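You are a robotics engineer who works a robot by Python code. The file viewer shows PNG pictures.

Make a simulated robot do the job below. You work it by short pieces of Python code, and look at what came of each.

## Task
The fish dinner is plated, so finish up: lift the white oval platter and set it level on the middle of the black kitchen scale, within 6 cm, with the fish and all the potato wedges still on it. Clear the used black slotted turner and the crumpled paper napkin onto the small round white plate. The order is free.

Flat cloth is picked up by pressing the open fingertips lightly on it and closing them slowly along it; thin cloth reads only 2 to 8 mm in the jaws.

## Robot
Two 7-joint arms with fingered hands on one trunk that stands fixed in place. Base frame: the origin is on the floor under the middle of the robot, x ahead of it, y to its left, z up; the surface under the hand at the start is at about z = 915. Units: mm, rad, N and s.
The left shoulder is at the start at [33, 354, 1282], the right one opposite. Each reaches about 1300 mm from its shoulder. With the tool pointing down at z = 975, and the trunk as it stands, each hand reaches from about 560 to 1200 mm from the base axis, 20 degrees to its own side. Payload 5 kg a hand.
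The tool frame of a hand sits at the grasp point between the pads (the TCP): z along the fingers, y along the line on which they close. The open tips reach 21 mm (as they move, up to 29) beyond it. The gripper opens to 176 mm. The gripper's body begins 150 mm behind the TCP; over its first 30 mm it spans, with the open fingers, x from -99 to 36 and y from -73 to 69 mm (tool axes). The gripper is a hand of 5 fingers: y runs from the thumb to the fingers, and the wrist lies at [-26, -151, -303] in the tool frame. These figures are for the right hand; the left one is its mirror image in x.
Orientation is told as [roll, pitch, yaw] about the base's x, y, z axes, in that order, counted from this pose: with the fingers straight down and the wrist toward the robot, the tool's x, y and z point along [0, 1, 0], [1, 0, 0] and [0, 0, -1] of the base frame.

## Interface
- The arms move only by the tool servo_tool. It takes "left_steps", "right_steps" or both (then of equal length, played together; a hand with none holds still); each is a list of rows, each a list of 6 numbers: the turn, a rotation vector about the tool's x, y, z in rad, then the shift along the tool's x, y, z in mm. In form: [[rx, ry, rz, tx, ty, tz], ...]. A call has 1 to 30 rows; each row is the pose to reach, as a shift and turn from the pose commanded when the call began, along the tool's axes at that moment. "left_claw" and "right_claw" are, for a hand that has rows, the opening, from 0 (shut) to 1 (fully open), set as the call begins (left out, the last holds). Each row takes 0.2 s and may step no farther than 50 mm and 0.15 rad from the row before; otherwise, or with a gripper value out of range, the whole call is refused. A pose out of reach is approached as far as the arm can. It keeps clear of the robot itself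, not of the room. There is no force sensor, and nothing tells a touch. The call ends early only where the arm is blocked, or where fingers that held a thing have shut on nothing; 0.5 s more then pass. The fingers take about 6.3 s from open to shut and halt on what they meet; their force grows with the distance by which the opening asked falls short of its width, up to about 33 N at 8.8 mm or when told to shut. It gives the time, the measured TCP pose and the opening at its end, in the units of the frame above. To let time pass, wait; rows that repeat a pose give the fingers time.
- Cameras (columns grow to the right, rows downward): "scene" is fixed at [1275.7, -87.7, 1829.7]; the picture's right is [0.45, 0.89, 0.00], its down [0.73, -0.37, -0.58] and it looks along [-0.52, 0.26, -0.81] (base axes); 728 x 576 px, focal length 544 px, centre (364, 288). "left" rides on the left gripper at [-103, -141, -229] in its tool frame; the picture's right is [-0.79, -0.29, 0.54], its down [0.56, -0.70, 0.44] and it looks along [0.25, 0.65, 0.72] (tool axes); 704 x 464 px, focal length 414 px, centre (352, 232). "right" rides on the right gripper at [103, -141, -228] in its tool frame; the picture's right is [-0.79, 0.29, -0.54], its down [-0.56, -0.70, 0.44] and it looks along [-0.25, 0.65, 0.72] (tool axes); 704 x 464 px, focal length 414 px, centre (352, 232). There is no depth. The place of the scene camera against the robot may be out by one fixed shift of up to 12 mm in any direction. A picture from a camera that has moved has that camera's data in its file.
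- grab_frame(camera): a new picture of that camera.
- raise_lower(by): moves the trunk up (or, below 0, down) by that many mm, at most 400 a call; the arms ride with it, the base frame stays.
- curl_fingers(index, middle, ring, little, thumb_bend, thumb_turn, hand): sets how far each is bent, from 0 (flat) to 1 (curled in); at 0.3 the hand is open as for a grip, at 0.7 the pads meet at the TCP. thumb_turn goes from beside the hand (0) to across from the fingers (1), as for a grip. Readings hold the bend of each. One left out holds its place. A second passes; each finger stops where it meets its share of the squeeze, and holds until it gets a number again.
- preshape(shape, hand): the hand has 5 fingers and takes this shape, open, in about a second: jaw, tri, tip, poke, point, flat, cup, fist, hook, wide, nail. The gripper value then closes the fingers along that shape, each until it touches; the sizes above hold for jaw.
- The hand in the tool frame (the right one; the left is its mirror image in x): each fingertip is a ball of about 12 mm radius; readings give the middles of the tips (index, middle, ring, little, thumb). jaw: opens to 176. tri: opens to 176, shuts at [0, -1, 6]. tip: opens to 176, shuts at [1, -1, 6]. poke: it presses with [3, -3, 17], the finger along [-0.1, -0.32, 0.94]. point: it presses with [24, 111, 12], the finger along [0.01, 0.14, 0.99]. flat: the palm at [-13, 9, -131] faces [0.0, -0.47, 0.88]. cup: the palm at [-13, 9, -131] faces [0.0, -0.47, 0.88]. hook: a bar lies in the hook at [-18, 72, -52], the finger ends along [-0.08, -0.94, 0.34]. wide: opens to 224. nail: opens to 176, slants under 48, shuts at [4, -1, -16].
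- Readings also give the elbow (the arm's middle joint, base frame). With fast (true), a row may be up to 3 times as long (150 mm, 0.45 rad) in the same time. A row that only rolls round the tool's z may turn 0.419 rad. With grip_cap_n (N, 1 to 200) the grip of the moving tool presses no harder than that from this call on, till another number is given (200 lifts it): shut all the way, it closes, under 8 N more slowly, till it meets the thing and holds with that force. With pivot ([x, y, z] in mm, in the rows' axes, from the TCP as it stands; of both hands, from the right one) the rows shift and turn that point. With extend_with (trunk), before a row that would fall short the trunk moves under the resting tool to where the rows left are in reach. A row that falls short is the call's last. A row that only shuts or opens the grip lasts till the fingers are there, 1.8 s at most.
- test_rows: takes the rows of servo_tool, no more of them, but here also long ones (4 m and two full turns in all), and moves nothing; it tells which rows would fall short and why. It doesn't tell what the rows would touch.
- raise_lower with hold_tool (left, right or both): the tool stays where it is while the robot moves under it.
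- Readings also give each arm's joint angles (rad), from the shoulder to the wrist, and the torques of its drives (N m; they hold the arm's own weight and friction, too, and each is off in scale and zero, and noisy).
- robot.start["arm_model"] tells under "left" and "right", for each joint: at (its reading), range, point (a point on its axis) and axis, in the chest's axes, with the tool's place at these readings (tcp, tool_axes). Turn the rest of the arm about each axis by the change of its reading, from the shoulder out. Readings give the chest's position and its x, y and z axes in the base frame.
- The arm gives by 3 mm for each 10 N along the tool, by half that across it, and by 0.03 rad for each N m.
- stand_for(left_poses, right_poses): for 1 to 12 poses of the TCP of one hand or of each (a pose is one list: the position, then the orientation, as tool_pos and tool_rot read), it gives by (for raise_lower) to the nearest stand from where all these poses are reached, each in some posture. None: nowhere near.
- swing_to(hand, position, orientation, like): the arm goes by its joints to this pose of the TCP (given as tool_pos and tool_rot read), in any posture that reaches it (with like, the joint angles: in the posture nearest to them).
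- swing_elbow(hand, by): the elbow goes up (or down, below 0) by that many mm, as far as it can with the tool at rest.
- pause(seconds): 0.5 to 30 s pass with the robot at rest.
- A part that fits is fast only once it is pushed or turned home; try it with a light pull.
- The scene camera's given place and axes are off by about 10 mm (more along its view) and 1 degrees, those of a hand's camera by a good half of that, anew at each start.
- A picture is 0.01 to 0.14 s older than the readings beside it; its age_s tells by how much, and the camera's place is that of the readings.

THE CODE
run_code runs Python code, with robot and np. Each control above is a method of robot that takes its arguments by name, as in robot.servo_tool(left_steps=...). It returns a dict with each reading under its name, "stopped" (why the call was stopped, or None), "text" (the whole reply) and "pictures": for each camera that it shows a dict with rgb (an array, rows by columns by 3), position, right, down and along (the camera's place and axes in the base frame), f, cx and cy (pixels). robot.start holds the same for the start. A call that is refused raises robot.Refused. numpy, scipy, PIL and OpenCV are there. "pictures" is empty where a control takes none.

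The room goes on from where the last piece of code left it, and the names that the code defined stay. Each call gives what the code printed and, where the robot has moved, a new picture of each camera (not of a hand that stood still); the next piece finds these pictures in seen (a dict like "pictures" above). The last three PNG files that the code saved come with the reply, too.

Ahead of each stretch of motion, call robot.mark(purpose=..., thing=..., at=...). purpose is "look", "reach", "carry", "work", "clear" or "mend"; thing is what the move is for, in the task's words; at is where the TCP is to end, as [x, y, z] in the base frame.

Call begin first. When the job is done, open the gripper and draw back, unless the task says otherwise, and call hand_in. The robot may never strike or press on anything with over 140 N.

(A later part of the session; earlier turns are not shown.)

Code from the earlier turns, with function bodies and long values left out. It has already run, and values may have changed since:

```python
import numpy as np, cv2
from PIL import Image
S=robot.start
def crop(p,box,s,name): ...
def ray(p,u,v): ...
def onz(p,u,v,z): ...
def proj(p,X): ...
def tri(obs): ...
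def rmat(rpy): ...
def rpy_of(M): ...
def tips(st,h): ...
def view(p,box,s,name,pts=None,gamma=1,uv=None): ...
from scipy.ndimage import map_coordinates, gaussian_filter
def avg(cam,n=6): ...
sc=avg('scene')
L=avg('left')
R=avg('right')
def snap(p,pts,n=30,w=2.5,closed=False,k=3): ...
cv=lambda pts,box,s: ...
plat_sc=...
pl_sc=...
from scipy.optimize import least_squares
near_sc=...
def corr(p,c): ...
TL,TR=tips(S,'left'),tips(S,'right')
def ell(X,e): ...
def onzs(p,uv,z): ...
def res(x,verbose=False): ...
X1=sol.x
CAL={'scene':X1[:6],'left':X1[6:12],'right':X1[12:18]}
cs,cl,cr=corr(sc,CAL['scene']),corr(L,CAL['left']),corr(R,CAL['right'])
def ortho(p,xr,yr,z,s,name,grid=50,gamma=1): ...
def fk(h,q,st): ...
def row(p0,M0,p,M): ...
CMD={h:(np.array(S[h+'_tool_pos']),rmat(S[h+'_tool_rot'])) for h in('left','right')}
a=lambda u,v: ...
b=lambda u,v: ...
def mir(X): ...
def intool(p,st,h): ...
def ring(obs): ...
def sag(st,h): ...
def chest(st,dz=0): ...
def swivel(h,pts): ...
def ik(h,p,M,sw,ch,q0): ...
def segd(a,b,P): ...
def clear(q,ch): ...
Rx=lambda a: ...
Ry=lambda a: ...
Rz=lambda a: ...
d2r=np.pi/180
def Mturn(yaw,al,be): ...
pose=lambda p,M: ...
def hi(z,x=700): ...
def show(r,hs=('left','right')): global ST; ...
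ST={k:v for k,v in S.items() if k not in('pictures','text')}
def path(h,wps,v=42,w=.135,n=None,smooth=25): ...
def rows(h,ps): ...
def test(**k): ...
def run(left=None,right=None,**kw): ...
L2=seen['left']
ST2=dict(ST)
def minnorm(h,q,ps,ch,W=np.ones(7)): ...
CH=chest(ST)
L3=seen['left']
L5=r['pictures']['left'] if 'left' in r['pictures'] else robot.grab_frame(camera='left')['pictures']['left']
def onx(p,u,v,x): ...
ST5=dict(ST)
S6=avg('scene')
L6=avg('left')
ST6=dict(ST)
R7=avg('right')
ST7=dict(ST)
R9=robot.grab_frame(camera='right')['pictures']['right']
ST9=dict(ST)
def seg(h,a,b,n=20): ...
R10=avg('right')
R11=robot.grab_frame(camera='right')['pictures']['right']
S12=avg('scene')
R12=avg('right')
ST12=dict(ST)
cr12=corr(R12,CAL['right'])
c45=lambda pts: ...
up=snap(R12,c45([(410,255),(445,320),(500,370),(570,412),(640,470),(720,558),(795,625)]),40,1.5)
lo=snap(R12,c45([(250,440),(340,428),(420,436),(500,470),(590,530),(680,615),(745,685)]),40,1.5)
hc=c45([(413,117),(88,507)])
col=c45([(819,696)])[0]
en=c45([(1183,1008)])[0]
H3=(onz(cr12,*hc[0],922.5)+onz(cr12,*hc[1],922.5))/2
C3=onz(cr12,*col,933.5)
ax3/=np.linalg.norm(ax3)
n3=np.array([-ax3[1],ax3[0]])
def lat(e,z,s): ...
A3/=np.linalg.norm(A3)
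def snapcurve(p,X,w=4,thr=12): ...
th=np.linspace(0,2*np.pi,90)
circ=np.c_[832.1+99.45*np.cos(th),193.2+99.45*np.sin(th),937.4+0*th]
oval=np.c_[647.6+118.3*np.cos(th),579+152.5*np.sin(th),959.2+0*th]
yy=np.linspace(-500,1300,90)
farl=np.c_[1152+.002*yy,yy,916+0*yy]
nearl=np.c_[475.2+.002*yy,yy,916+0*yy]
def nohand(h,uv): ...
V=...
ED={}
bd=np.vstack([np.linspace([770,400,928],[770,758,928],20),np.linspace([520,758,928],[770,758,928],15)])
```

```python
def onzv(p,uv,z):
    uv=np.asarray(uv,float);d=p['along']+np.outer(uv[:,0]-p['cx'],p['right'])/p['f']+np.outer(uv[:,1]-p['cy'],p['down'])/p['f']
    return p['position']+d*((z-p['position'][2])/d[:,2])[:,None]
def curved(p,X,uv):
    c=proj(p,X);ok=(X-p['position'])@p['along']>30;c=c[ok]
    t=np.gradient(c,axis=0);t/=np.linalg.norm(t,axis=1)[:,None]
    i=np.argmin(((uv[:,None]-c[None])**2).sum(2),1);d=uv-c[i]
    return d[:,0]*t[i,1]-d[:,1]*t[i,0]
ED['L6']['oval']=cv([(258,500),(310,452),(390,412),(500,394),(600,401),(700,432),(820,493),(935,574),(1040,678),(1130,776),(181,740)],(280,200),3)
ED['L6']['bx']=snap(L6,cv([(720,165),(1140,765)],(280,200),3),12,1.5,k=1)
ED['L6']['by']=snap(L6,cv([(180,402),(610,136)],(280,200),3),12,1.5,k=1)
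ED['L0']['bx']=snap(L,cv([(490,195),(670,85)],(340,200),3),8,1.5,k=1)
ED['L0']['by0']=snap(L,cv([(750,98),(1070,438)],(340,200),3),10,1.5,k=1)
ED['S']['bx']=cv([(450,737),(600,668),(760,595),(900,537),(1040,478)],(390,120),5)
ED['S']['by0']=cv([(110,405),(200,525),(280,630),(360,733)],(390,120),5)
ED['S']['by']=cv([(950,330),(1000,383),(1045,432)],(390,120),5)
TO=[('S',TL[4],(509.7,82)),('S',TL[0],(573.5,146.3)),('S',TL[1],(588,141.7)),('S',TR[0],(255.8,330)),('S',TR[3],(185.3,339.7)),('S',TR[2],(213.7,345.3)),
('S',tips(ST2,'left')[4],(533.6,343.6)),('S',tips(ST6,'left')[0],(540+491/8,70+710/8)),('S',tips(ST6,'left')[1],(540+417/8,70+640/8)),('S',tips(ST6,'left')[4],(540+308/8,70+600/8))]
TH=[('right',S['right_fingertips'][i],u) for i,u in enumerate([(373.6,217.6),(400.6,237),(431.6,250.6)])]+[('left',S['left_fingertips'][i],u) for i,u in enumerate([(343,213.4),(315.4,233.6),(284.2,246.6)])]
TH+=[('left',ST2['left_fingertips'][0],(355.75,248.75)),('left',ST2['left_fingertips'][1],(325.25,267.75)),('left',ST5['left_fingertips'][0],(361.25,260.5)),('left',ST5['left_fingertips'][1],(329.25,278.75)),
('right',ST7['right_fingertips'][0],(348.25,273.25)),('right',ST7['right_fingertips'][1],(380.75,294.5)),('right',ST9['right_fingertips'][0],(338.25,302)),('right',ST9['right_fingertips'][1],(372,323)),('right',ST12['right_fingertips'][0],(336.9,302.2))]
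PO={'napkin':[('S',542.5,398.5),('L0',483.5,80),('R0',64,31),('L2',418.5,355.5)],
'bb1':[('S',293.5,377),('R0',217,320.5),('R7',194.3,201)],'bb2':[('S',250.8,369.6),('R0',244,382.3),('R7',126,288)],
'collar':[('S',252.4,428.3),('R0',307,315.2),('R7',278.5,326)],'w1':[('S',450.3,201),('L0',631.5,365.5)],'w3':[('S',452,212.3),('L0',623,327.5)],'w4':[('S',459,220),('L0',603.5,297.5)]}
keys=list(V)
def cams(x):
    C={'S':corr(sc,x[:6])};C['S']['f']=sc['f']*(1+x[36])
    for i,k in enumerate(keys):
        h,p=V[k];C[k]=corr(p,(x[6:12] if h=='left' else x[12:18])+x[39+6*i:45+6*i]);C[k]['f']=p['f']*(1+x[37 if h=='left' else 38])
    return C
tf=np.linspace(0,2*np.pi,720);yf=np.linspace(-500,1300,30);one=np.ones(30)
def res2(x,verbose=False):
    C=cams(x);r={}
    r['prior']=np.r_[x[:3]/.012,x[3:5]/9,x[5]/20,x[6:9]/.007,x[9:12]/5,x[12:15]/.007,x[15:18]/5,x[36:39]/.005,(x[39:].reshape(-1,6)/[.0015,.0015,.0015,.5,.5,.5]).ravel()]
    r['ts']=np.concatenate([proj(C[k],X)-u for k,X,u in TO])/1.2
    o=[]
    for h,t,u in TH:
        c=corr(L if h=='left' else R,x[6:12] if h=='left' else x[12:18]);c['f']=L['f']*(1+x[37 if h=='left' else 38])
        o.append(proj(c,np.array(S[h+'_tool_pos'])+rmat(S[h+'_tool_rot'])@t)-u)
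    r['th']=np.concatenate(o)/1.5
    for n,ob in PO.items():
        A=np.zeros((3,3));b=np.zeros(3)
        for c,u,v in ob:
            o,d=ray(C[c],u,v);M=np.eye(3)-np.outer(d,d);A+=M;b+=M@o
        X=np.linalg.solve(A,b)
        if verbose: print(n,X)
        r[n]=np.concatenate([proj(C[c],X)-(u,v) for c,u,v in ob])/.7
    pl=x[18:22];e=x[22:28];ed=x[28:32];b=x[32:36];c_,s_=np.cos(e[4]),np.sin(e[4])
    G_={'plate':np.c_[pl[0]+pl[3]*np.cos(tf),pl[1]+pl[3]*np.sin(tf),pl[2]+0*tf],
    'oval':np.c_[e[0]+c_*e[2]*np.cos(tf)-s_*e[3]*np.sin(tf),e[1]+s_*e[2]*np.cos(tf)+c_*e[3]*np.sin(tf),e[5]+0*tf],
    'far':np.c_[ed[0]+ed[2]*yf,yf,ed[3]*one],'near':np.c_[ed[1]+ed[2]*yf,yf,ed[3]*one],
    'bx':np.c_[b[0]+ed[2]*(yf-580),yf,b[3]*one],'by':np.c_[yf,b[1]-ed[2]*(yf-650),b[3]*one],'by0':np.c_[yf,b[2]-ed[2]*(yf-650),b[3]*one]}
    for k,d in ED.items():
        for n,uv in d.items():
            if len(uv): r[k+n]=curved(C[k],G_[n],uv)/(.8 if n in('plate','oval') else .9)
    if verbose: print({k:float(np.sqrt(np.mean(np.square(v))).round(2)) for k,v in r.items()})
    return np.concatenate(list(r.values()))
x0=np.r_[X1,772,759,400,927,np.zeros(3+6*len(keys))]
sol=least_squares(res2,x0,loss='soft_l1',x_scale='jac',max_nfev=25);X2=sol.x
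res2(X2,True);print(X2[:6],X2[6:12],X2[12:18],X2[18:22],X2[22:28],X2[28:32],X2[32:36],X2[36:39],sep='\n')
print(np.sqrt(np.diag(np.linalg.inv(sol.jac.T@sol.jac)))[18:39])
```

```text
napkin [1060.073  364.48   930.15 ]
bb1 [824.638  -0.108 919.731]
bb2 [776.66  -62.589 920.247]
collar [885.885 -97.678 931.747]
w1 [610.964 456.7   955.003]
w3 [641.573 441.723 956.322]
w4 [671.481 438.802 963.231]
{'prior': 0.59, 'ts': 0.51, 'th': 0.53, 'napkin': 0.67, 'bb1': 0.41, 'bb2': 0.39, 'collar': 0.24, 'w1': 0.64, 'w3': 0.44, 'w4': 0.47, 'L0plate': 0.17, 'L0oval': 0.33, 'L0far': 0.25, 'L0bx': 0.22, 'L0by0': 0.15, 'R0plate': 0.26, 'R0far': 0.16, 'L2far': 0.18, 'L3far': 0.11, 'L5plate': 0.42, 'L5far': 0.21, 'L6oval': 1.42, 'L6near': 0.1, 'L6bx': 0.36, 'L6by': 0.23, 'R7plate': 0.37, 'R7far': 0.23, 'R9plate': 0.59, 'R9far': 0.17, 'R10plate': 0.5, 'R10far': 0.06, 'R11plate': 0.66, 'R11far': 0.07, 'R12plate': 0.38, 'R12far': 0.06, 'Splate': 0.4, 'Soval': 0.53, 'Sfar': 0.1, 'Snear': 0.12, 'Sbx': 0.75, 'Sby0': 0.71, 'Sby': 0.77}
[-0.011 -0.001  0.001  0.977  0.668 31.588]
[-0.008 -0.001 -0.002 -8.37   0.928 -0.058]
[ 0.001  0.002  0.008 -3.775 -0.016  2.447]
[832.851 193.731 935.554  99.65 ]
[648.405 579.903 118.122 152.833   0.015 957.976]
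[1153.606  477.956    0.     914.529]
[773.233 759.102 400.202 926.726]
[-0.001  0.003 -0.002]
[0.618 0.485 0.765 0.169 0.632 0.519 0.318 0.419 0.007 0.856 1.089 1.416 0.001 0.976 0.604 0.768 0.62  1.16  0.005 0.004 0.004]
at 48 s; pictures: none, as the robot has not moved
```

```python
CC=cams(X2);cs=CC['S'];cr12=CC['R12']
def cam(p,h):
    c=corr(p,{'scene':X2[:6],'left':X2[6:12],'right':X2[12:18]}[h]);c['f']=p['f']*(1+X2[{'scene':36,'left':37,'right':38}[h]]);return c
print('end',tri([(cs,243,478.5),(cr12,*en)]))
H3=(onz(cr12,*hc[0],920)+onz(cr12,*hc[1],920))/2;C3=onz(cr12,*col,931.5);print(H3,C3,np.linalg.norm((C3-H3)[:2]))
ax3=(C3-H3)[:2];ax3/=np.linalg.norm(ax3);n3=np.array([-ax3[1],ax3[0]]);yaw3=90+np.degrees(np.arctan2(ax3[1],ax3[0]));print(yaw3)
for s in range(110,180,6):
    zs=np.arange(920,955,.25);m=np.array([lat(up,z,s)+lat(lo,z,s) for z in zs]);z=zs[np.nanargmin(np.abs(m))];print(s,z,round(lat(up,z,s)-lat(lo,z,s),1),end=' | ')
print()
for s,al,be in((142,2,3),(140,3,5),(140,4,6),(145,4,2)):
    M=Mturn(yaw3,al,be);Gn=np.r_[H3[:2]+ax3*(s-87),943.5]
    q=minnorm('right',ST['right_joint angles'],path('right',[(Gn,M)]),CH);X=Gn+np.array([[15.2,17,7],[-15,17,7],[0,-18,5.5]])@M.T
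    print(s,al,be,Gn,clear(q,CH),fk('right',q,ST)[2][3],87+(X[:,:2]-H3[:2])@ax3,X[:,2])
# forearm radius from the scene picture
pts=fk('right',ST9['right_joint angles'],CH)[2]
for u,v in((0,270),(25,290),(60,303),(85,310),(20,210),(90,204)):
    o,d=ray(cs,u,v);a_=pts[5];e_=(pts[4]-a_)/np.linalg.norm(pts[4]-a_);t=np.linalg.lstsq(np.c_[d,-e_],a_-o,rcond=None)[0];print(round(t[1]),round(np.linalg.norm(o+t[0]*d-a_-t[1]*e_)),end=' | ')
```

```text
end (array([ 954.1, -140.6,  926.1]), [1.0, 1.0])
[790.792   0.707 920.   ] [872.215 -70.614 931.5  ] 108.24194258310963
48.78340888798752
110 930.0 19.8 | 116 933.0 16.0 | 122 935.5 14.5 | 128 937.5 14.3 | 134 939.0 14.2 | 140 939.5 14.0 | 146 939.25 13.8 | 152 938.5 13.7 | 158 937.5 13.4 | 164 936.25 13.0 | 170 935.25 12.9 | 176 934.25 13.4 | 
142 2 3 [832.165 -35.533 943.5  ] [171, 104, 165] [ 377.096 -405.948 1111.684] [127.218 157.377 142.255] [935.126 936.706 938.638]
140 3 5 [830.66  -34.215 943.5  ] [171, 113, 176] [ 378.571 -402.742 1112.715] [125.545 155.63  140.397] [934.325 936.957 938.967]
140 4 6 [830.66  -34.215 943.5  ] [171, 117, 184] [ 381.4   -399.558 1115.174] [125.737 155.772 140.442] [933.787 936.944 939.292]
145 4 2 [834.421 -37.51  943.5  ] [170, 100, 172] [ 386.181 -399.703 1120.183] [130.094 160.276 145.148] [934.806 935.86  939.272]
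349 38 | 246 59 | 140 65 | 75 66 | 308 62 | 103 79 |
at 48 s; pictures: none, as the robot has not moved
```

```python
MT=Mturn(yaw3,2.5,3.5);G=np.r_[H3[:2]+ax3*(142-87),942.3]
robot.mark(purpose='mend',thing='black slotted turner',at=[float(v) for v in G.round()])
keep=CMD['right'];ps=path('right',[(G+[0,0,30],MT)],v=16)+[(G+[0,0,z],MT) for z in(22,15,8,3,0)]
r=run(right=ps,right_claw=.24);print(clear(ST['right_joint angles'],CH));X=tips(ST,'right')[[0,1,4]];print(87+(X[:,:2]-H3[:2])@ax3,(X[:,:2]-H3[:2])@n3,X[:,2])
```

```text
t 50.3 stopped None chest [22.5, -0.1, 1462.8] [0.9998, 0.0, -0.0211]
right [832.3, -36.5, 940.9] [-0.059, 0.05, 0.849] gap 42.6 bend [0.6, 0.6, 0.95, 0.96, 0.6, 1.0] 
  q [0.773, 0.18, -0.712, 1.459, 0.646, -1.328, -0.147] elbow [382.9, -419.5, 1126.9] sw 35 
  tau [73.14, -10.22, 21.91, 31.18, 1.09, 4.44, -0.14] 
  tips [[15.6, 34.2, 7.6], [-15.4, 33.7, 7.0], [-42.8, -12.3, -96.6], [-63.6, -13.6, -107.8], [0.3, -34.8, 4.6]]
right err [ 0.135 -0.967 -1.4  ] [-0.003  0.006  0.   ]
[168, 98, 169]
[127.696 158.606 142.626] [ 33.13   32.677 -35.625] [930.695 933.144 938.035]
at 50 s; pictures: scene, right
```

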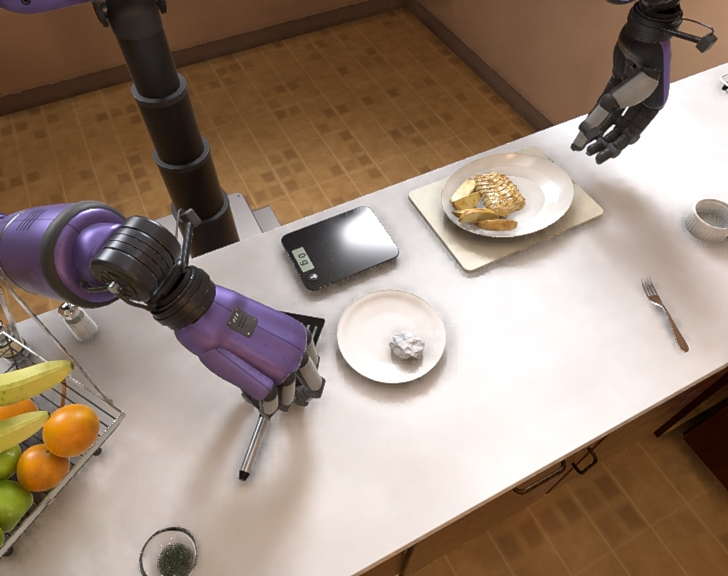

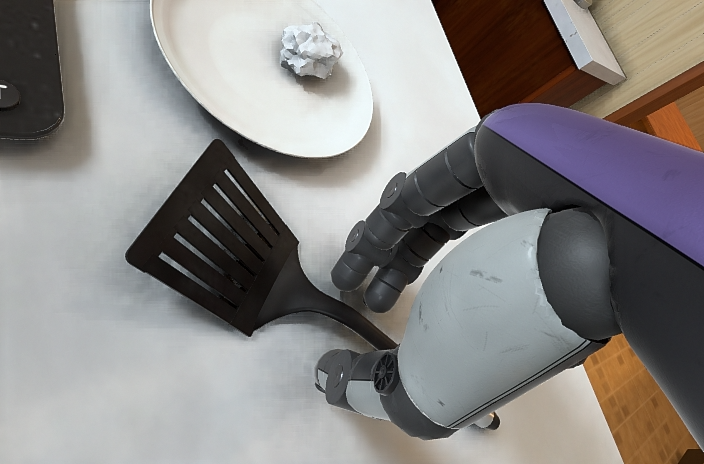

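```python
R13=seen['right'];ST13=dict(ST)
G=G+np.r_[n3*.8,1.6]
r=run(right=[(G,MT)]*7,right_claw=0,grip_cap_n=18);X=tips(ST,'right')[[0,1,4]];print(87+(X[:,:2]-H3[:2])@ax3,(X[:,:2]-H3[:2])@n3,X[:,2])
R14=robot.grab_frame(camera='right')['pictures']['right'];ST14=dict(ST)
view(R14,(220,220,440,420),4.5,'b.png',gamma=.6)
```

```text
t 52.2 stopped None chest [22.3, -0.0, 1462.8] [0.9998, 0.0, -0.021]
right [830.7, -36.1, 945.0] [-0.062, 0.045, 0.849] gap 8.2 bend [0.69, 0.69, 0.96, 0.97, 0.67, 1.0] 
  q [0.775, 0.18, -0.712, 1.464, 0.644, -1.332, -0.145] elbow [385.6, -419.2, 1125.4] sw 35 
  tau [72.93, -10.02, 21.53, 29.71, 0.9, 4.29, -0.03] 
  tips [[14.8, 14.8, 7.2], [-14.9, 14.4, 7.4], [-42.7, -12.8, -99.6], [-62.7, -13.7, -111.2], [-0.6, -19.8, 5.2]]
right err [-1.992 -1.169  1.1  ] [-0.002  0.     0.   ]
[126.981 156.636 142.144] [ 13.064  12.666 -21.406] [936.239 937.896 940.743]
at 52 s; pictures: scene, right, b.png
```

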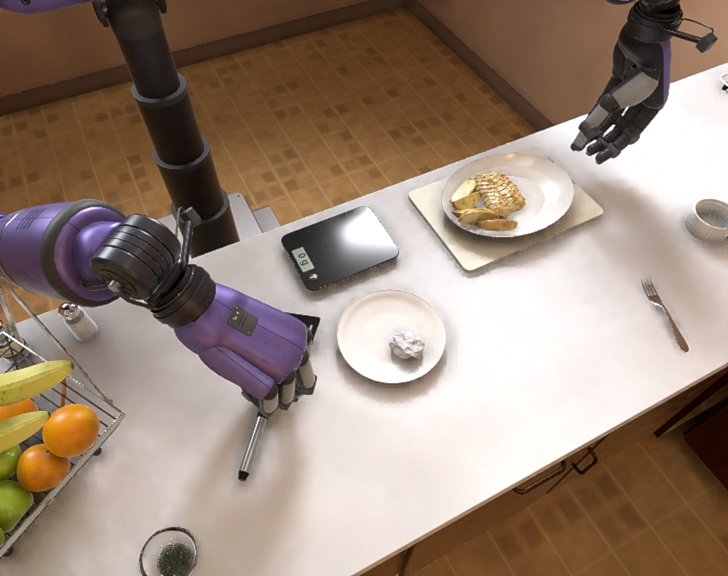

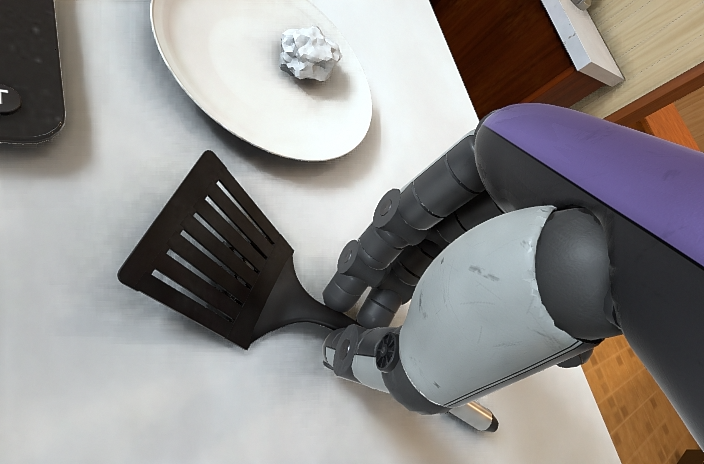

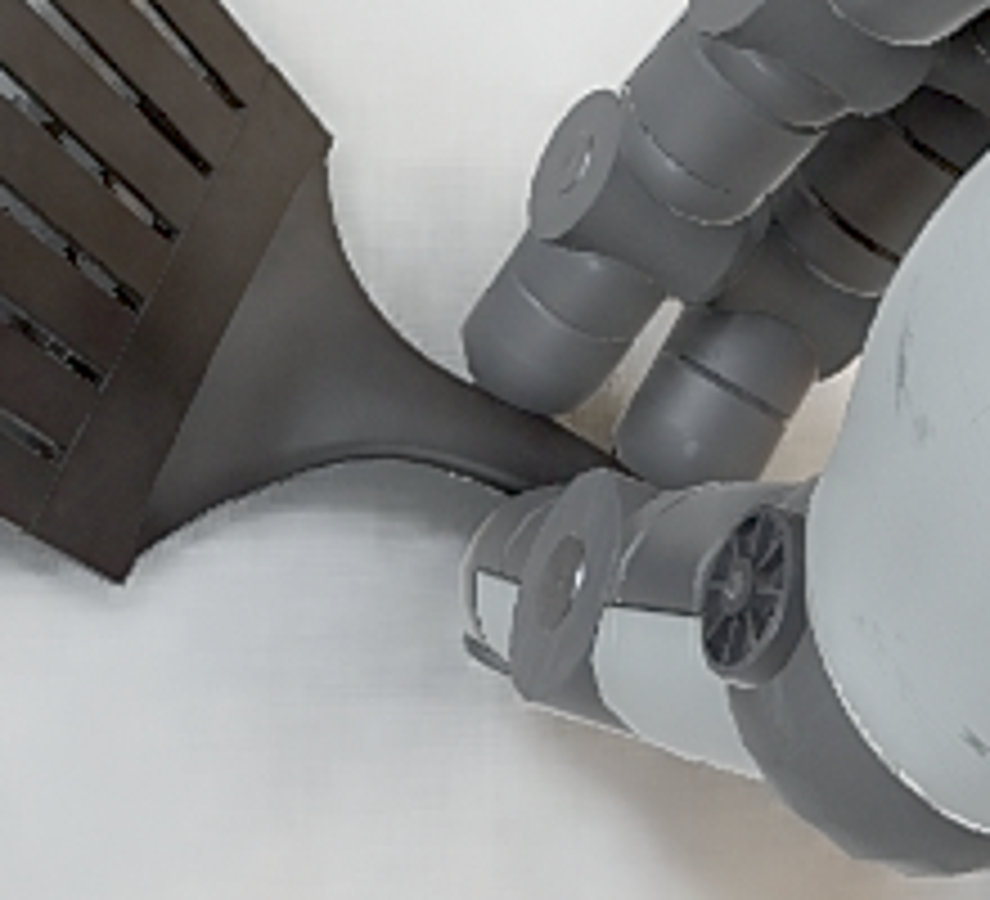

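```python
robot.mark(purpose='carry',thing='black slotted turner',at=[805,205,960])
r=run(right=[(G+[0,0,z],MT) for z in(3,8,15,22,27)])
R15=robot.grab_frame(camera='right')['pictures']['right'];ST15=dict(ST)
Image.fromarray(((R14['rgb'].astype(int)+R15['rgb'])//2).astype(np.uint8)).resize((1408,928)).save('a.png')
```

```text
t 53.7 stopped None chest [22.5, -0.0, 1462.8] [0.9998, 0.0, -0.0211]
right [830.4, -35.4, 971.6] [-0.062, 0.045, 0.849] gap 6.5 bend [0.68, 0.69, 1.0, 1.0, 0.68, 1.0] 
  q [0.798, 0.18, -0.703, 1.485, 0.656, -1.37, -0.131] elbow [396.8, -420.5, 1136.6] sw 35 
  tau [74.73, -10.43, 22.43, 29.85, 0.97, 4.38, -0.4] 
  tips [[14.8, 14.8, 7.2], [-14.9, 14.4, 7.4], [-44.5, -7.7, -114.3], [-64.8, -9.4, -123.4], [-0.6, -18.0, 5.2]]
right err [-2.292 -0.469  0.7  ] [-0.002  0.     0.   ]
at 54 s; pictures: scene, right, a.png
```

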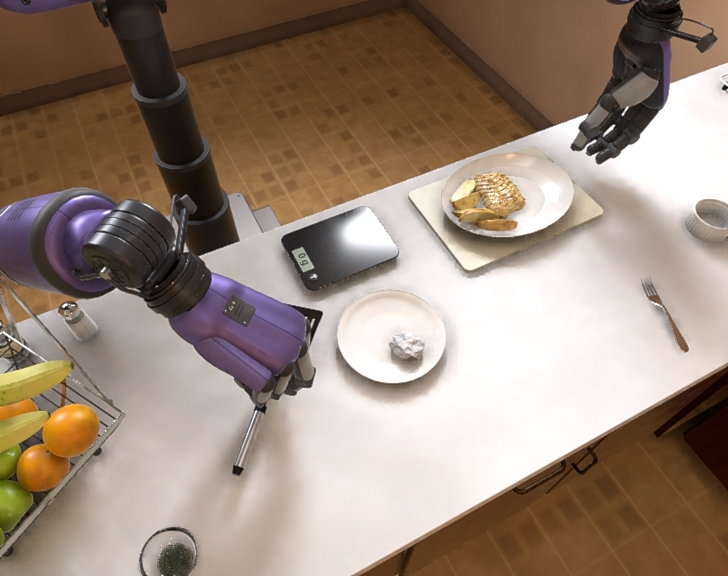

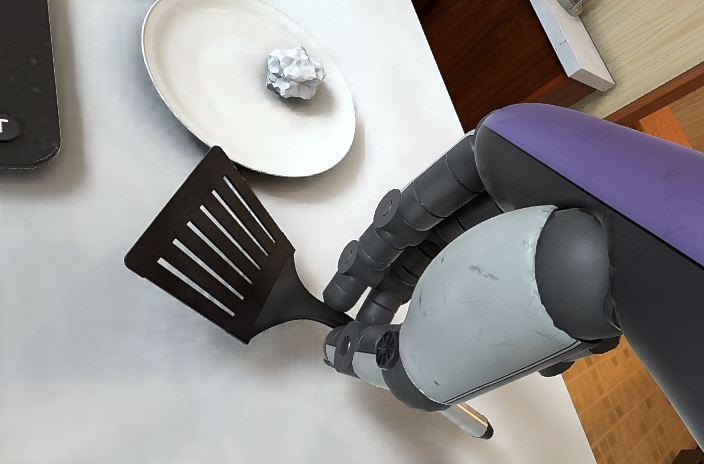

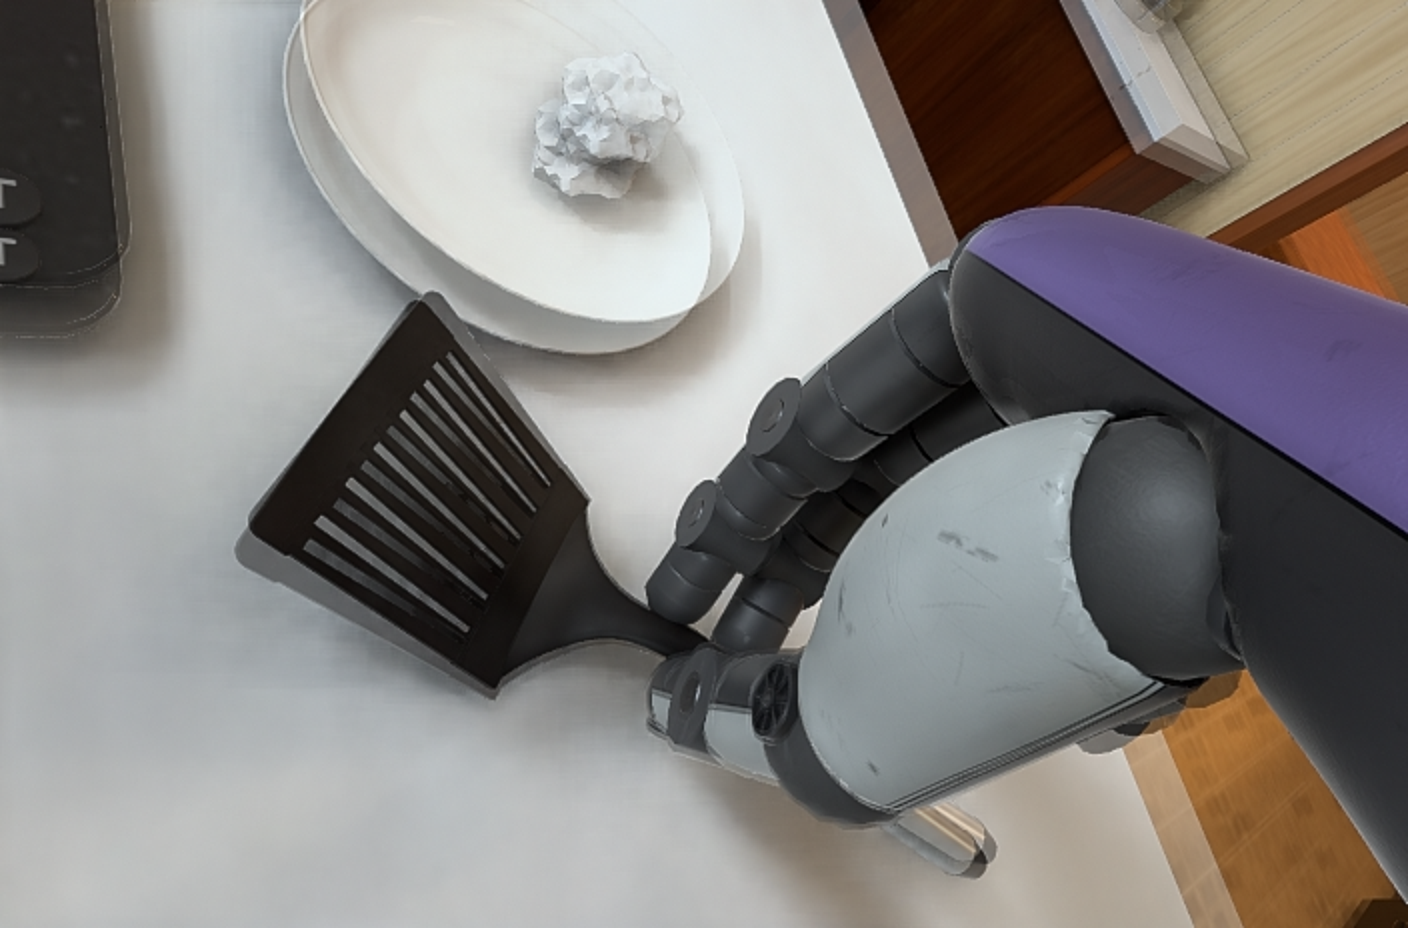

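```python
MQ=Mturn(0,2.5,3.5);Q=np.array([809.5,201,957.])
ps=path('right',[([828,-10,1008],Mturn(44,2.5,3.5)),([808,185,1008],Mturn(2,2.5,3.5)),(Q+[0,0,17],MQ)],v=20,w=.07,smooth=25)
q=ST['right_joint angles']
for i,p in enumerate(ps):
    q=minnorm('right',q,[p],CH)
    if i%3==0 or i==len(ps)-1: pts=fk('right',q,ST)[2];print(q,round(swivel('right',pts)/d2r),pts[3],clear(q,CH))
assert q[1]>-.34
r=run(right=ps)
```

```text
[ 0.799  0.174 -0.705  1.498  0.643 -1.381 -0.106] 35 [ 396.73  -417.276 1134.279] [168, 100, 182]
[ 0.82   0.11  -0.724  1.524  0.525 -1.448  0.073] 33 [ 405.52  -384.708 1139.793] [174, 135, 231]
[ 0.823  0.007 -0.766  1.492  0.342 -1.497  0.304] 31 [ 406.001 -332.241 1139.682] [182, 176, 300]
[ 0.834 -0.11  -0.805  1.414  0.172 -1.552  0.521] 29 [ 404.425 -273.31  1147.321] [191, 191, 376]
[ 0.857 -0.237 -0.834  1.286  0.029 -1.602  0.726] 27 [ 400.206 -210.841 1165.002] [226, 226, 429]
[ 0.863 -0.32  -0.854  1.145 -0.051 -1.577  0.857] 26 [ 391.148 -170.96  1175.789] [258, 258, 453]
[ 0.861 -0.327 -0.857  1.126 -0.057 -1.567  0.869] 26 [ 389.631 -167.479 1176.099] [261, 261, 455]
t 57.6 stopped None chest [22.5, 0.1, 1462.7] [0.9998, 0.0, -0.0211]
right [809.4, 200.5, 973.7] [-0.061, 0.047, -0.006] gap 6.6 bend [0.69, 0.7, 1.0, 1.0, 0.68, 1.0] 
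  q [1.175, -0.176, -1.356, 1.119, 0.492, -1.485, 1.225] elbow [468.3, -233.6, 1280.5] sw 64 
  tau [76.1, -16.74, 26.44, 18.18, -3.99, 1.1, -0.22] 
  tips [[14.8, 14.8, 7.2], [-16.0, 13.2, 6.1], [-44.5, -7.7, -114.3], [-64.8, -9.4, -123.4], [-0.6, -19.2, 4.9]]
right err [-0.1 -0.5 -0.3] [ 0.     0.003 -0.003]
at 58 s; pictures: scene, right
```

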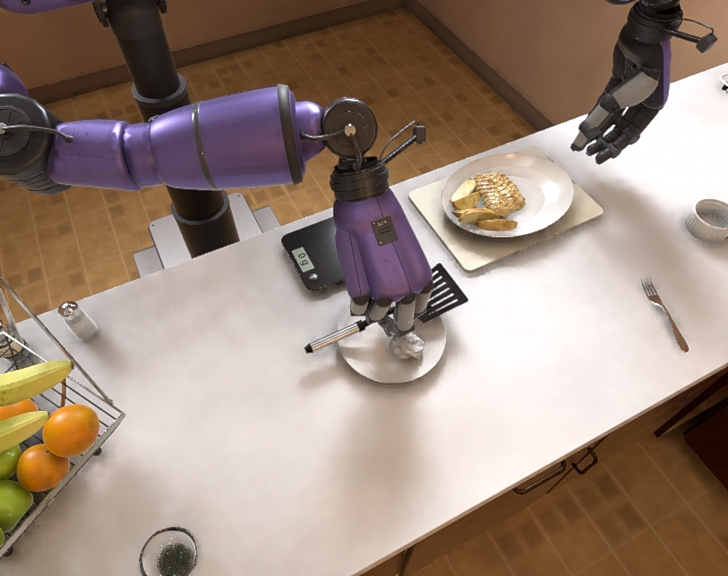

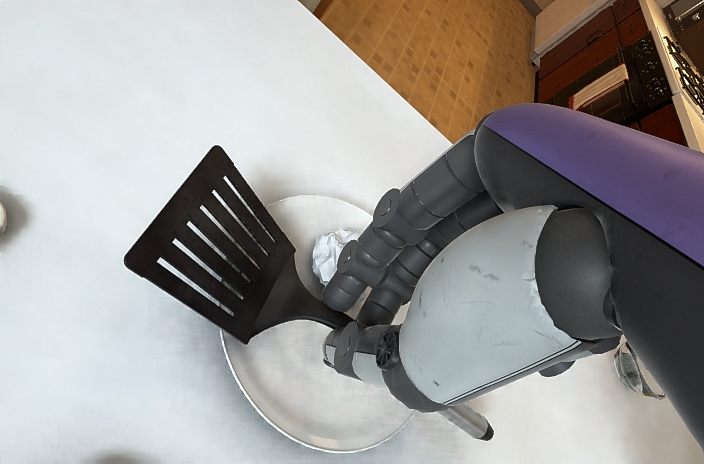

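```python
S16=avg('scene');R16=avg('right');ST16=dict(ST);c16=cam(R16,'right')
view(S16,(290,240,490,390),6,'a.png',gamma=.7,uv=[(304.5,349.5),(467.5,298),(439,262.5)])
view(R16,(100,130,520,464),2.8,'b.png',gamma=.7,uv=[(490,436),(218,145),(123.5,262),(296,251),(246,344.5)])
e_=tri([(cs,304.5,349.5),(c16,490,436)]);f_=tri([(cs,467.5,298),(c16,218,145)]);n_=tri([(cs,439,262.5),(c16,123.5,262)]);print(e_,f_,n_)
print(tri([(cs,308.5,328),(CC['R0'],142,335),(CC['R7'],117,80.5)]))
```

```text
(array([801.3,  35.7, 953.4]), [0.8, 0.8]) (array([853.5, 338.4, 983.2]), [0.5, 0.5]) (array([759.6, 336.3, 981.6]), [1.3, 1.3])
(array([761.2,  59.9, 949. ]), [0.5, 0.9, 0.8])
at 58 s; pictures: a.png, b.png
```

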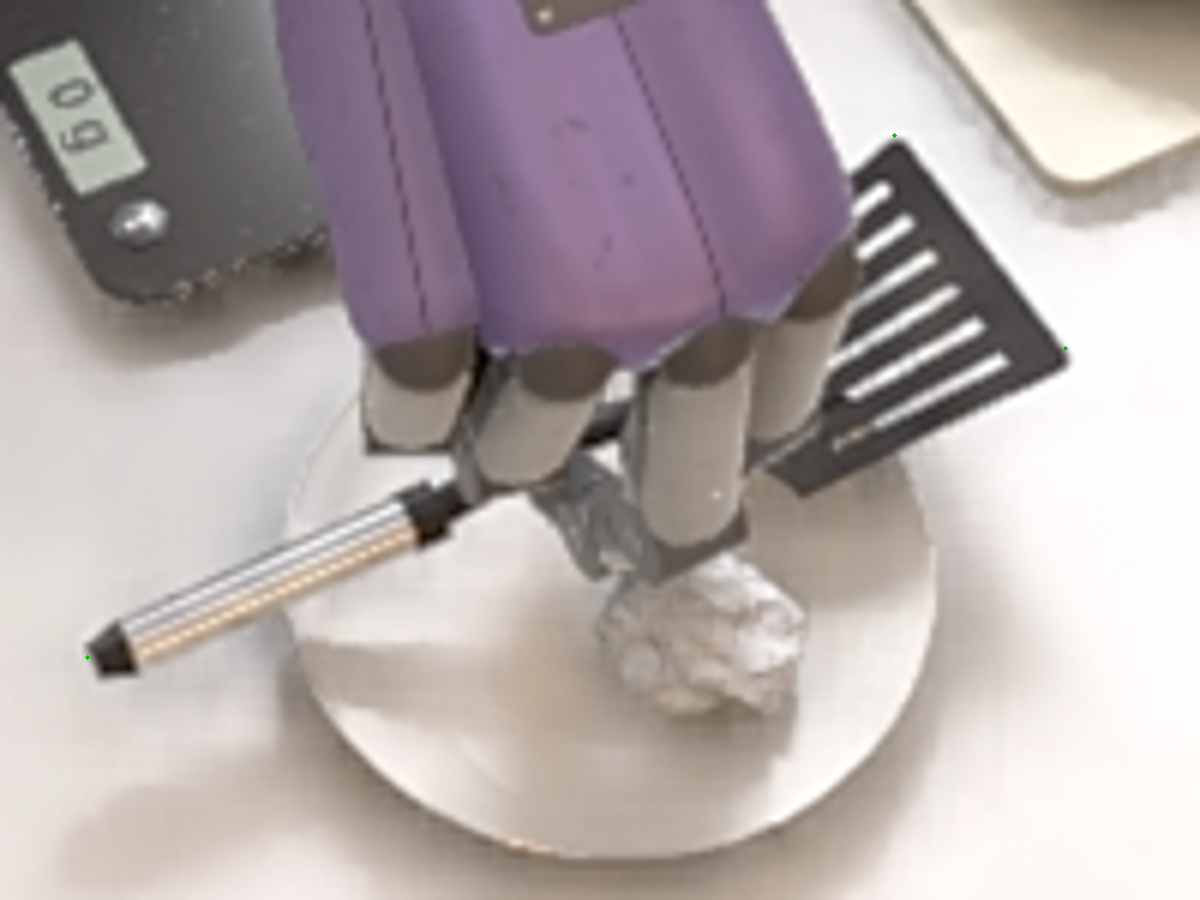

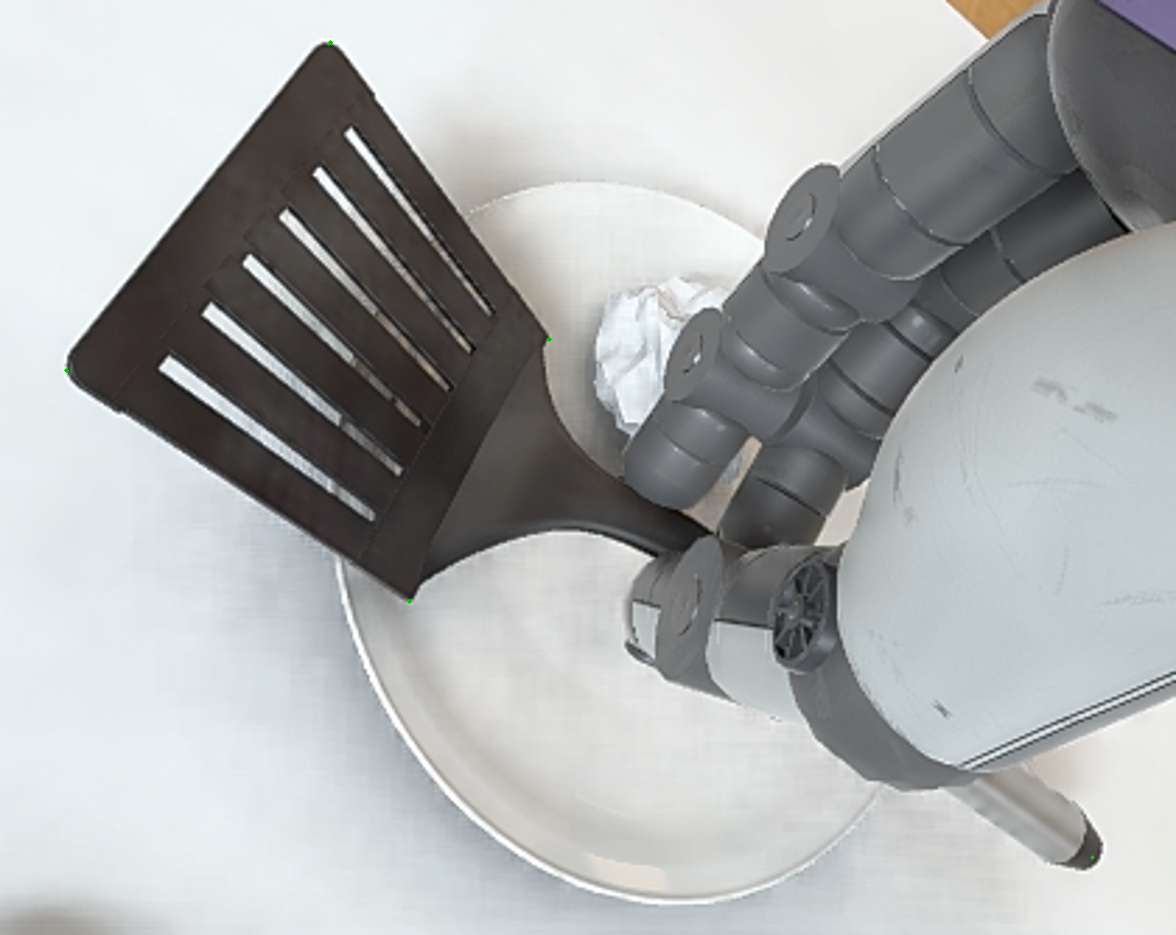

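```python
MQ=Mturn(0,6,5.3);Q=np.array([810,200,956.5])
r=run(right=path('right',[(Q,MQ)],n=5))
robot.mark(purpose='clear',thing='black slotted turner',at=[805,203,1020])
r=run(right=[(Q,MQ)],right_claw=.15)
```

```text
t 59.1 stopped None chest [21.7, -0.3, 1465.0] [0.9998, 0.0, -0.0198]
right [810.0, 200.7, 967.8] [-0.091, 0.102, -0.006] gap 4.4 bend [0.71, 0.71, 0.99, 1.0, 0.69, 1.0] 
  q [1.253, -0.206, -1.457, 1.018, 0.654, -1.44, 1.223] elbow [479.6, -217.6, 1313.9] sw 72 
  tau [59.08, -10.14, 17.69, 10.67, -1.81, 0.48, -0.22] 
  tips [[14.2, 10.2, 4.8], [-14.9, 8.8, 5.0], [-43.9, -10.4, -108.3], [-64.6, -11.7, -117.6], [-1.1, -8.7, 1.7]]
right err [ 0.   0.7 11.3] [ 0.002 -0.002  0.004]
t 60.4 stopped None chest [22.7, 0.8, 1464.6] [0.9998, 0.0, -0.0212]
right [810.0, 199.4, 956.6] [-0.091, 0.101, -0.006] gap 26.6 bend [0.64, 0.64, 0.95, 0.96, 0.64, 1.0] 
  q [1.243, -0.202, -1.466, 1.023, 0.646, -1.433, 1.234] elbow [477.9, -219.1, 1310.3] sw 72 
  tau [73.95, -15.63, 24.85, 14.91, -3.61, 0.58, -0.15] 
  tips [[14.7, 25.6, 6.5], [-14.7, 25.7, 7.0], [-43.2, -11.9, -96.7], [-63.6, -13.8, -109.0], [0.1, -27.5, 6.4]]
right err [ 0.  -0.6  0.1] [ 0.002 -0.003  0.004]
at 60 s; pictures: scene, right
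```

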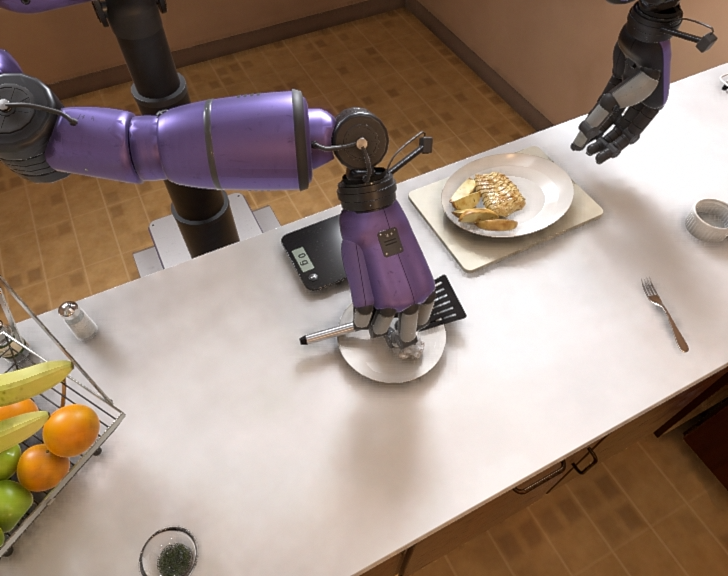

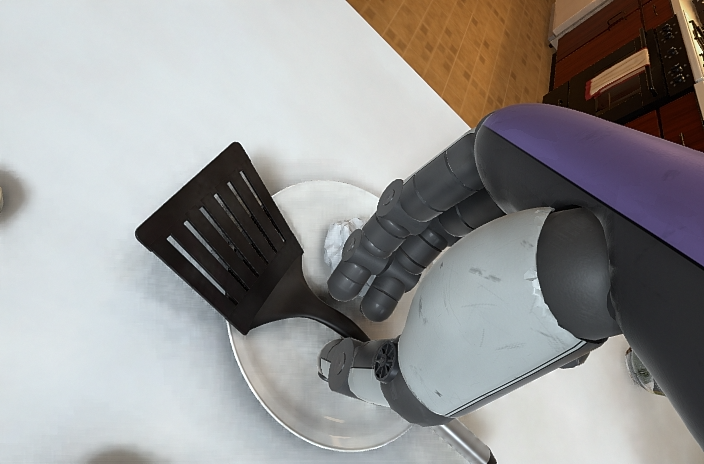

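```python
S17=avg('scene');R17=avg('right');ST17=dict(ST);c17=cam(R17,'right')
circ=np.c_[X2[18]+X2[21]*np.cos(th),X2[19]+X2[21]*np.sin(th),X2[20]+0*th]
view(cam(S17,'scene'),(290,240,490,390),6,'a.png',circ[::2],gamma=.7,uv=[(299.5,341.5),(466.5,317.5),(443.5,276)])
view(c17,(100,130,520,464),2.8,'b.png',circ[::2],gamma=.7,uv=[(237,141.5),(135,237)])
print(onz(cs,299.5,341.5,942),tri([(cs,466.5,317.5),(c17,237,141.5)]),tri([(cs,443.5,276),(c17,135,237)]));print(tips(ST,'right'))
```

```text
[775.179  35.165 942.   ] (array([872.8, 329.4, 949.9]), [0.2, 0.2]) (array([776.5, 338.6, 957. ]), [0.6, 0.6])
[[ 834.766  213.3    946.25 ]
 [ 834.909  183.975  948.402]
 [ 808.061  165.177 1057.515]
 [ 807.477  145.983 1071.737]
 [ 781.994  199.086  953.023]]
at 60 s; pictures: a.png, b.png
```

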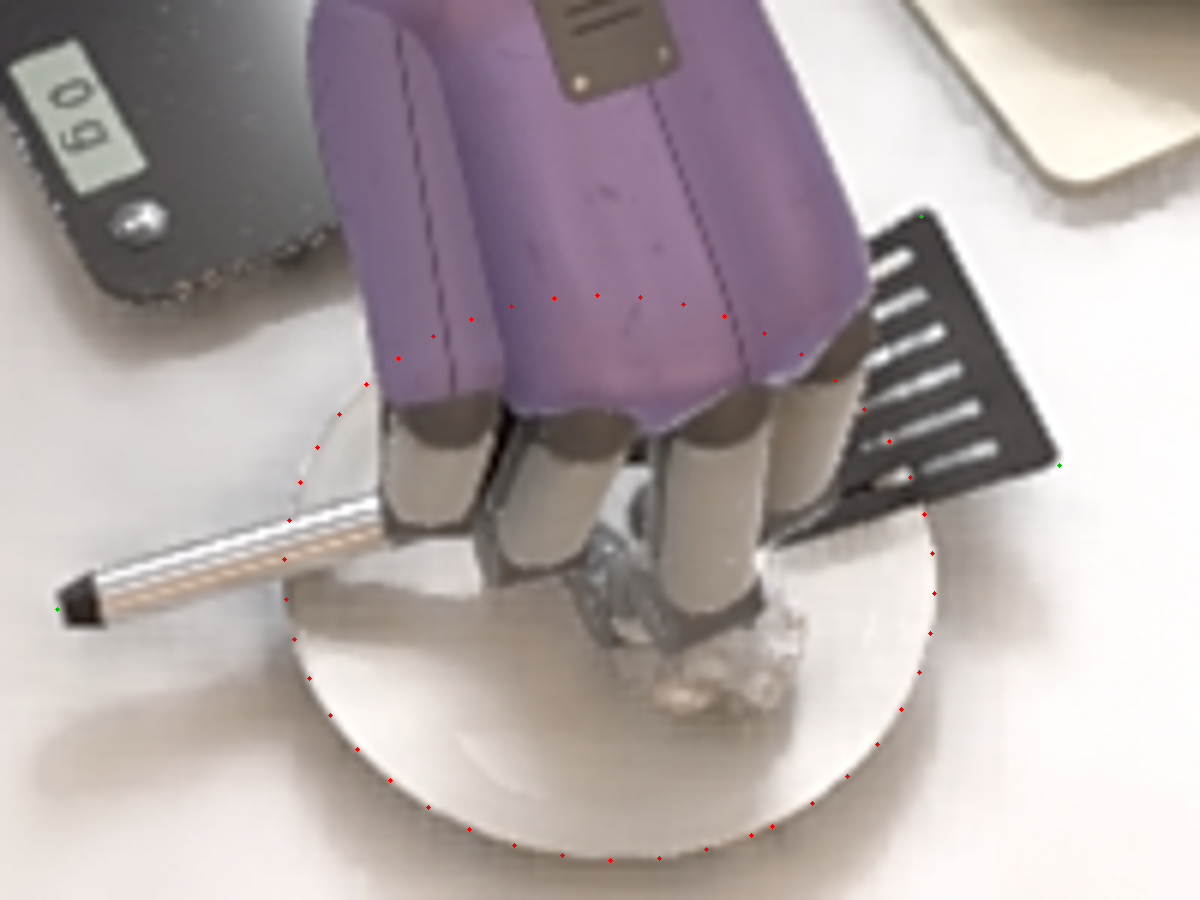

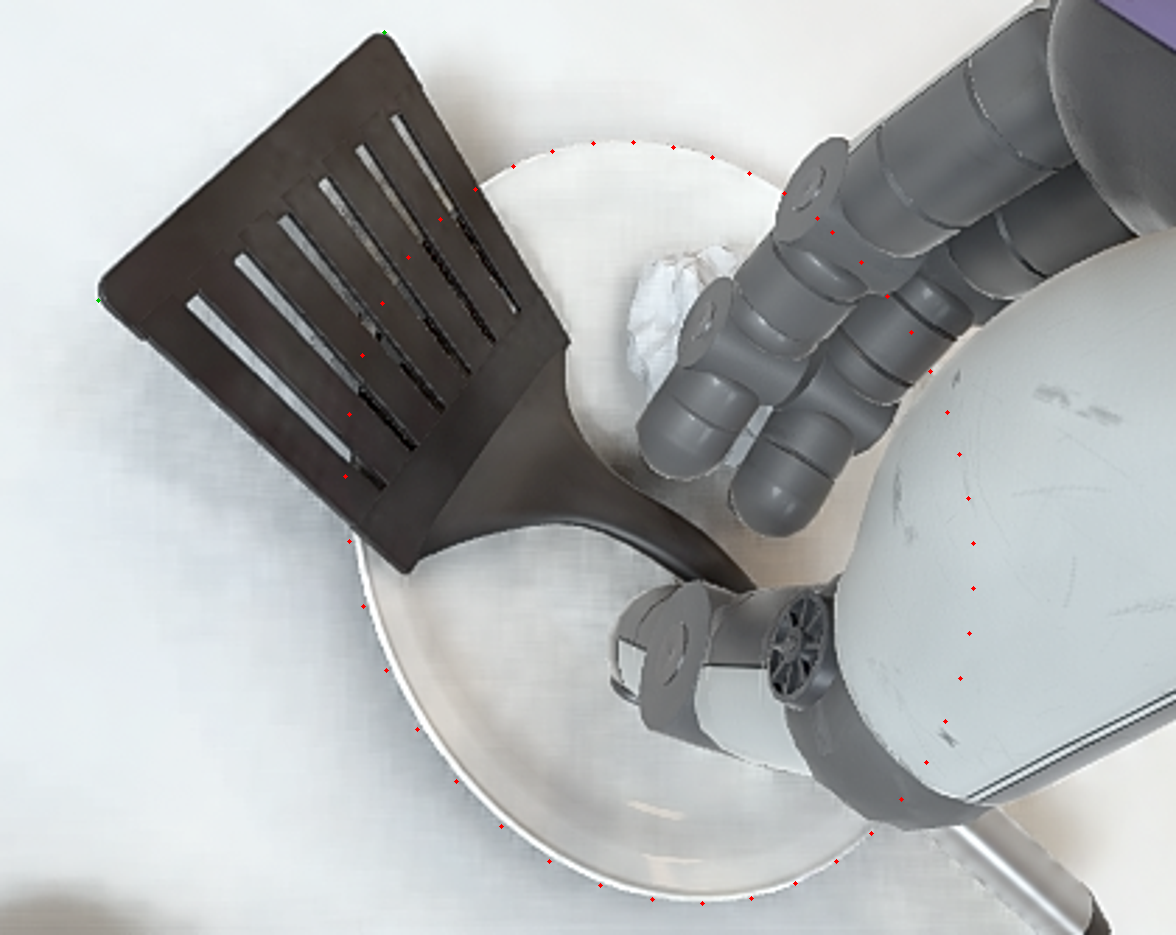

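```python
from scipy.optimize import brentq
FM={0:((21.7,53.4,-140.8),(80.8,46.3,27.5)),1:((-16.1,61.4,-142.2),(86.3,52.5,29.2)),2:((-53.7,54.6,-144.7),(80,48,31))}
def finger(i,tip):
    m,l=FM[i];m=np.array(m);v=np.array(tip)-m;D=min(np.linalg.norm(v),sum(l)-.01)
    ch=lambda a:np.cumsum([l[k]*np.exp(-1j*a*c) for k,c in enumerate((0,1,1.9))])
    a=brentq(lambda a:abs(ch(a)[-1])-D,0,1.5);c=ch(a);c=c*(v[2]+1j*v[1])/c[-1]
    return np.vstack([m,m+np.c_[v[0]*np.cumsum(l)/sum(l),c.imag,c.real]])
def jawtips(y): return [np.array([10.5,y,6.8]),np.array([-19,y,7]),np.array([-48,y+1,0])]
for y in(100,90,80,70,60,48,30,12,8):
    print(y,[round(np.degrees(np.arctan2(*( (F[2]-F[3])[1],(F[3]-F[2])[2])))) for F in [finger(i,t) for i,t in enumerate(jawtips(y))]],finger(1,jawtips(y)[1])[2].round(),finger(0,jawtips(y)[0])[2].round())
PC=X2[22:24];ZB=X2[35];ZR=X2[27]
rr=np.linspace(.6,1,41);aa=np.linspace(0,2*np.pi,720)
def under(pc=PC,dz=0,t=4):
    z=np.interp(rr,[.6,.8,1],[ZB+2,ZR-17-t,ZR-t]);x=np.outer(rr,118.1*np.cos(aa));y=np.outer(rr,152.8*np.sin(aa))
    return np.c_[(x-.015*y).ravel()+pc[0],(y+.015*x).ravel()+pc[1],np.repeat(z,len(aa))+dz]
U=under()
def gaps(h,p,M,tp,U=U):
    out=[]
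    for i in range(3):
        t=np.array(tp[i],float);F=finger(i,t)
        if h=='left': F=F*[-1,1,1]
        W=p+F@M.T;Un=U[np.linalg.norm(U-W[3],axis=1)<120]
        sl=np.degrees(np.arcsin((W[2,2]-W[3,2])/np.linalg.norm(W[2]-W[3])))
        out.append((round(segd(W[2],W[3],Un)-12,1),round(W[3,2]-ZB,1),round(W[2,2]-ZB,1),round(sl)))
    return np.array(out)
for y,thh in((90,52),(85,50),(80,48),(70,44)):
    M=Mturn(-90,thh,0);tp=jawtips(y);p=np.array([647,427,ZB+14])-M@tp[1]
    ps=path('right',[(Q+[-5,3,70],MQ),(p+[30,-90,90],Mturn(-55,thh*.6,0)),(p+[0,-20,30],M),(p+[0,10,0],M)],n=22)
    print(y,thh,p,'wrist',p+M@[-26,-151,-303]);print(gaps('right',p,M,tp).tolist());print(test(right=ps+[(p+[0,10,30],M),(p+[-50,-352,30],M),(p+[-50,-370,0],M)])[:300])
M=Mturn(90,36,0);tp=jawtips(12);p=np.array([645,733,ZB+14])-M@(tp[1]*[-1,1,1]);print(p,gaps('left',p,M,tp).tolist())
```

```text
100 [-16, 27, 10] [-18. 113. -19.] [ 12.  92. -20.]
90 [3, 34, 19] [-18. 106. -17.] [ 12.  91. -21.]
80 [13, 40, 27] [-18.  99. -15.] [ 12.  86. -20.]
70 [21, 45, 33] [-18.  91. -14.] [ 12.  80. -19.]
60 [26, 49, 38] [-18.  82. -12.] [ 12.  72. -18.]
48 [31, 53, 43] [-18.  71. -11.] [ 12.  62. -17.]
30 [34, 56, 47] [-18.  54.  -9.] [ 12.  45. -16.]
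12 [26, 55, 47] [-18.  36. -10.] [ 12.  24. -18.]
8 [18, 54, 46] [-18.  32. -10.] [ 12.  17. -19.]
90 52 [ 666.     476.893 1015.957] wrist [ 640.     331.091 1321.492]
[[1.1, 14.1, 30.0, 35.0], [-0.3, 14.0, 16.2, 4.0], [2.8, 17.5, 27.4, 19.0]]
right hand would fall short: row 8, 9, 10, 11, 12, 13, 14, 15, 16, 17, 18, 19, 20, 21, 22, 23, 24 (row 8: joint 2 at its end (1 is at the shoulder); short by 17.0 mm and 0.07 rad; another posture of the arm reaches the last pose; with extend_with the robot looks for a place from which the rows are i
85 50 [ 666.     476.275 1010.34 ] wrist [ 640.     341.224 1320.777]
[[1.3, 14.1, 28.5, 32.0], [-0.3, 14.0, 15.6, 3.0], [2.5, 17.7, 26.6, 17.0]]
right hand would fall short: row 8, 9, 10, 11, 12, 13, 14, 15, 16, 17, 18, 19, 20, 21, 22, 23, 24 (row 8: joint 2 at its end (1 is at the shoulder); short by 18.0 mm and 0.087 rad; another posture of the arm reaches the last pose; with extend_with the robot looks for a place from which the rows are 
80 48 [ 666.     475.328 1004.862] wrist [ 640.     351.194 1319.823]
[[1.5, 14.1, 27.4, 29.0], [-0.3, 14.0, 15.1, 2.0], [2.3, 17.9, 26.1, 15.0]]
right hand would fall short: row 8, 9, 10, 11, 12, 13, 14, 15, 16, 17, 18, 19, 20, 21, 22, 23, 24 (row 8: joint 2 at its end (1 is at the shoulder); short by 18.0 mm and 0.087 rad; another posture of the arm reaches the last pose; with extend_with the robot looks for a place from which the rows are 
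70 44 [666.    472.491 994.388] wrist [ 640.     370.63  1317.241]
[[1.5, 14.1, 25.9, 25.0], [-0.3, 14.0, 14.6, 1.0], [1.8, 18.3, 25.3, 13.0]]
right hand would fall short: row 8, 9, 10, 11, 12, 13, 14, 15, 16, 17, 18, 19, 20, 21, 22, 23, 24 (row 8: joint 2 at its end (1 is at the shoulder); short by 17.0 mm and 0.087 rad; another posture of the arm reaches the last pose; with extend_with the robot looks for a place from which the rows are 
[664.    727.406 953.443] [[1.5, 14.2, 26.9, 28.0], [-0.2, 14.0, 13.7, -1.0], [1.1, 19.1, 22.8, 7.0]]
at 60 s; pictures: scene
```

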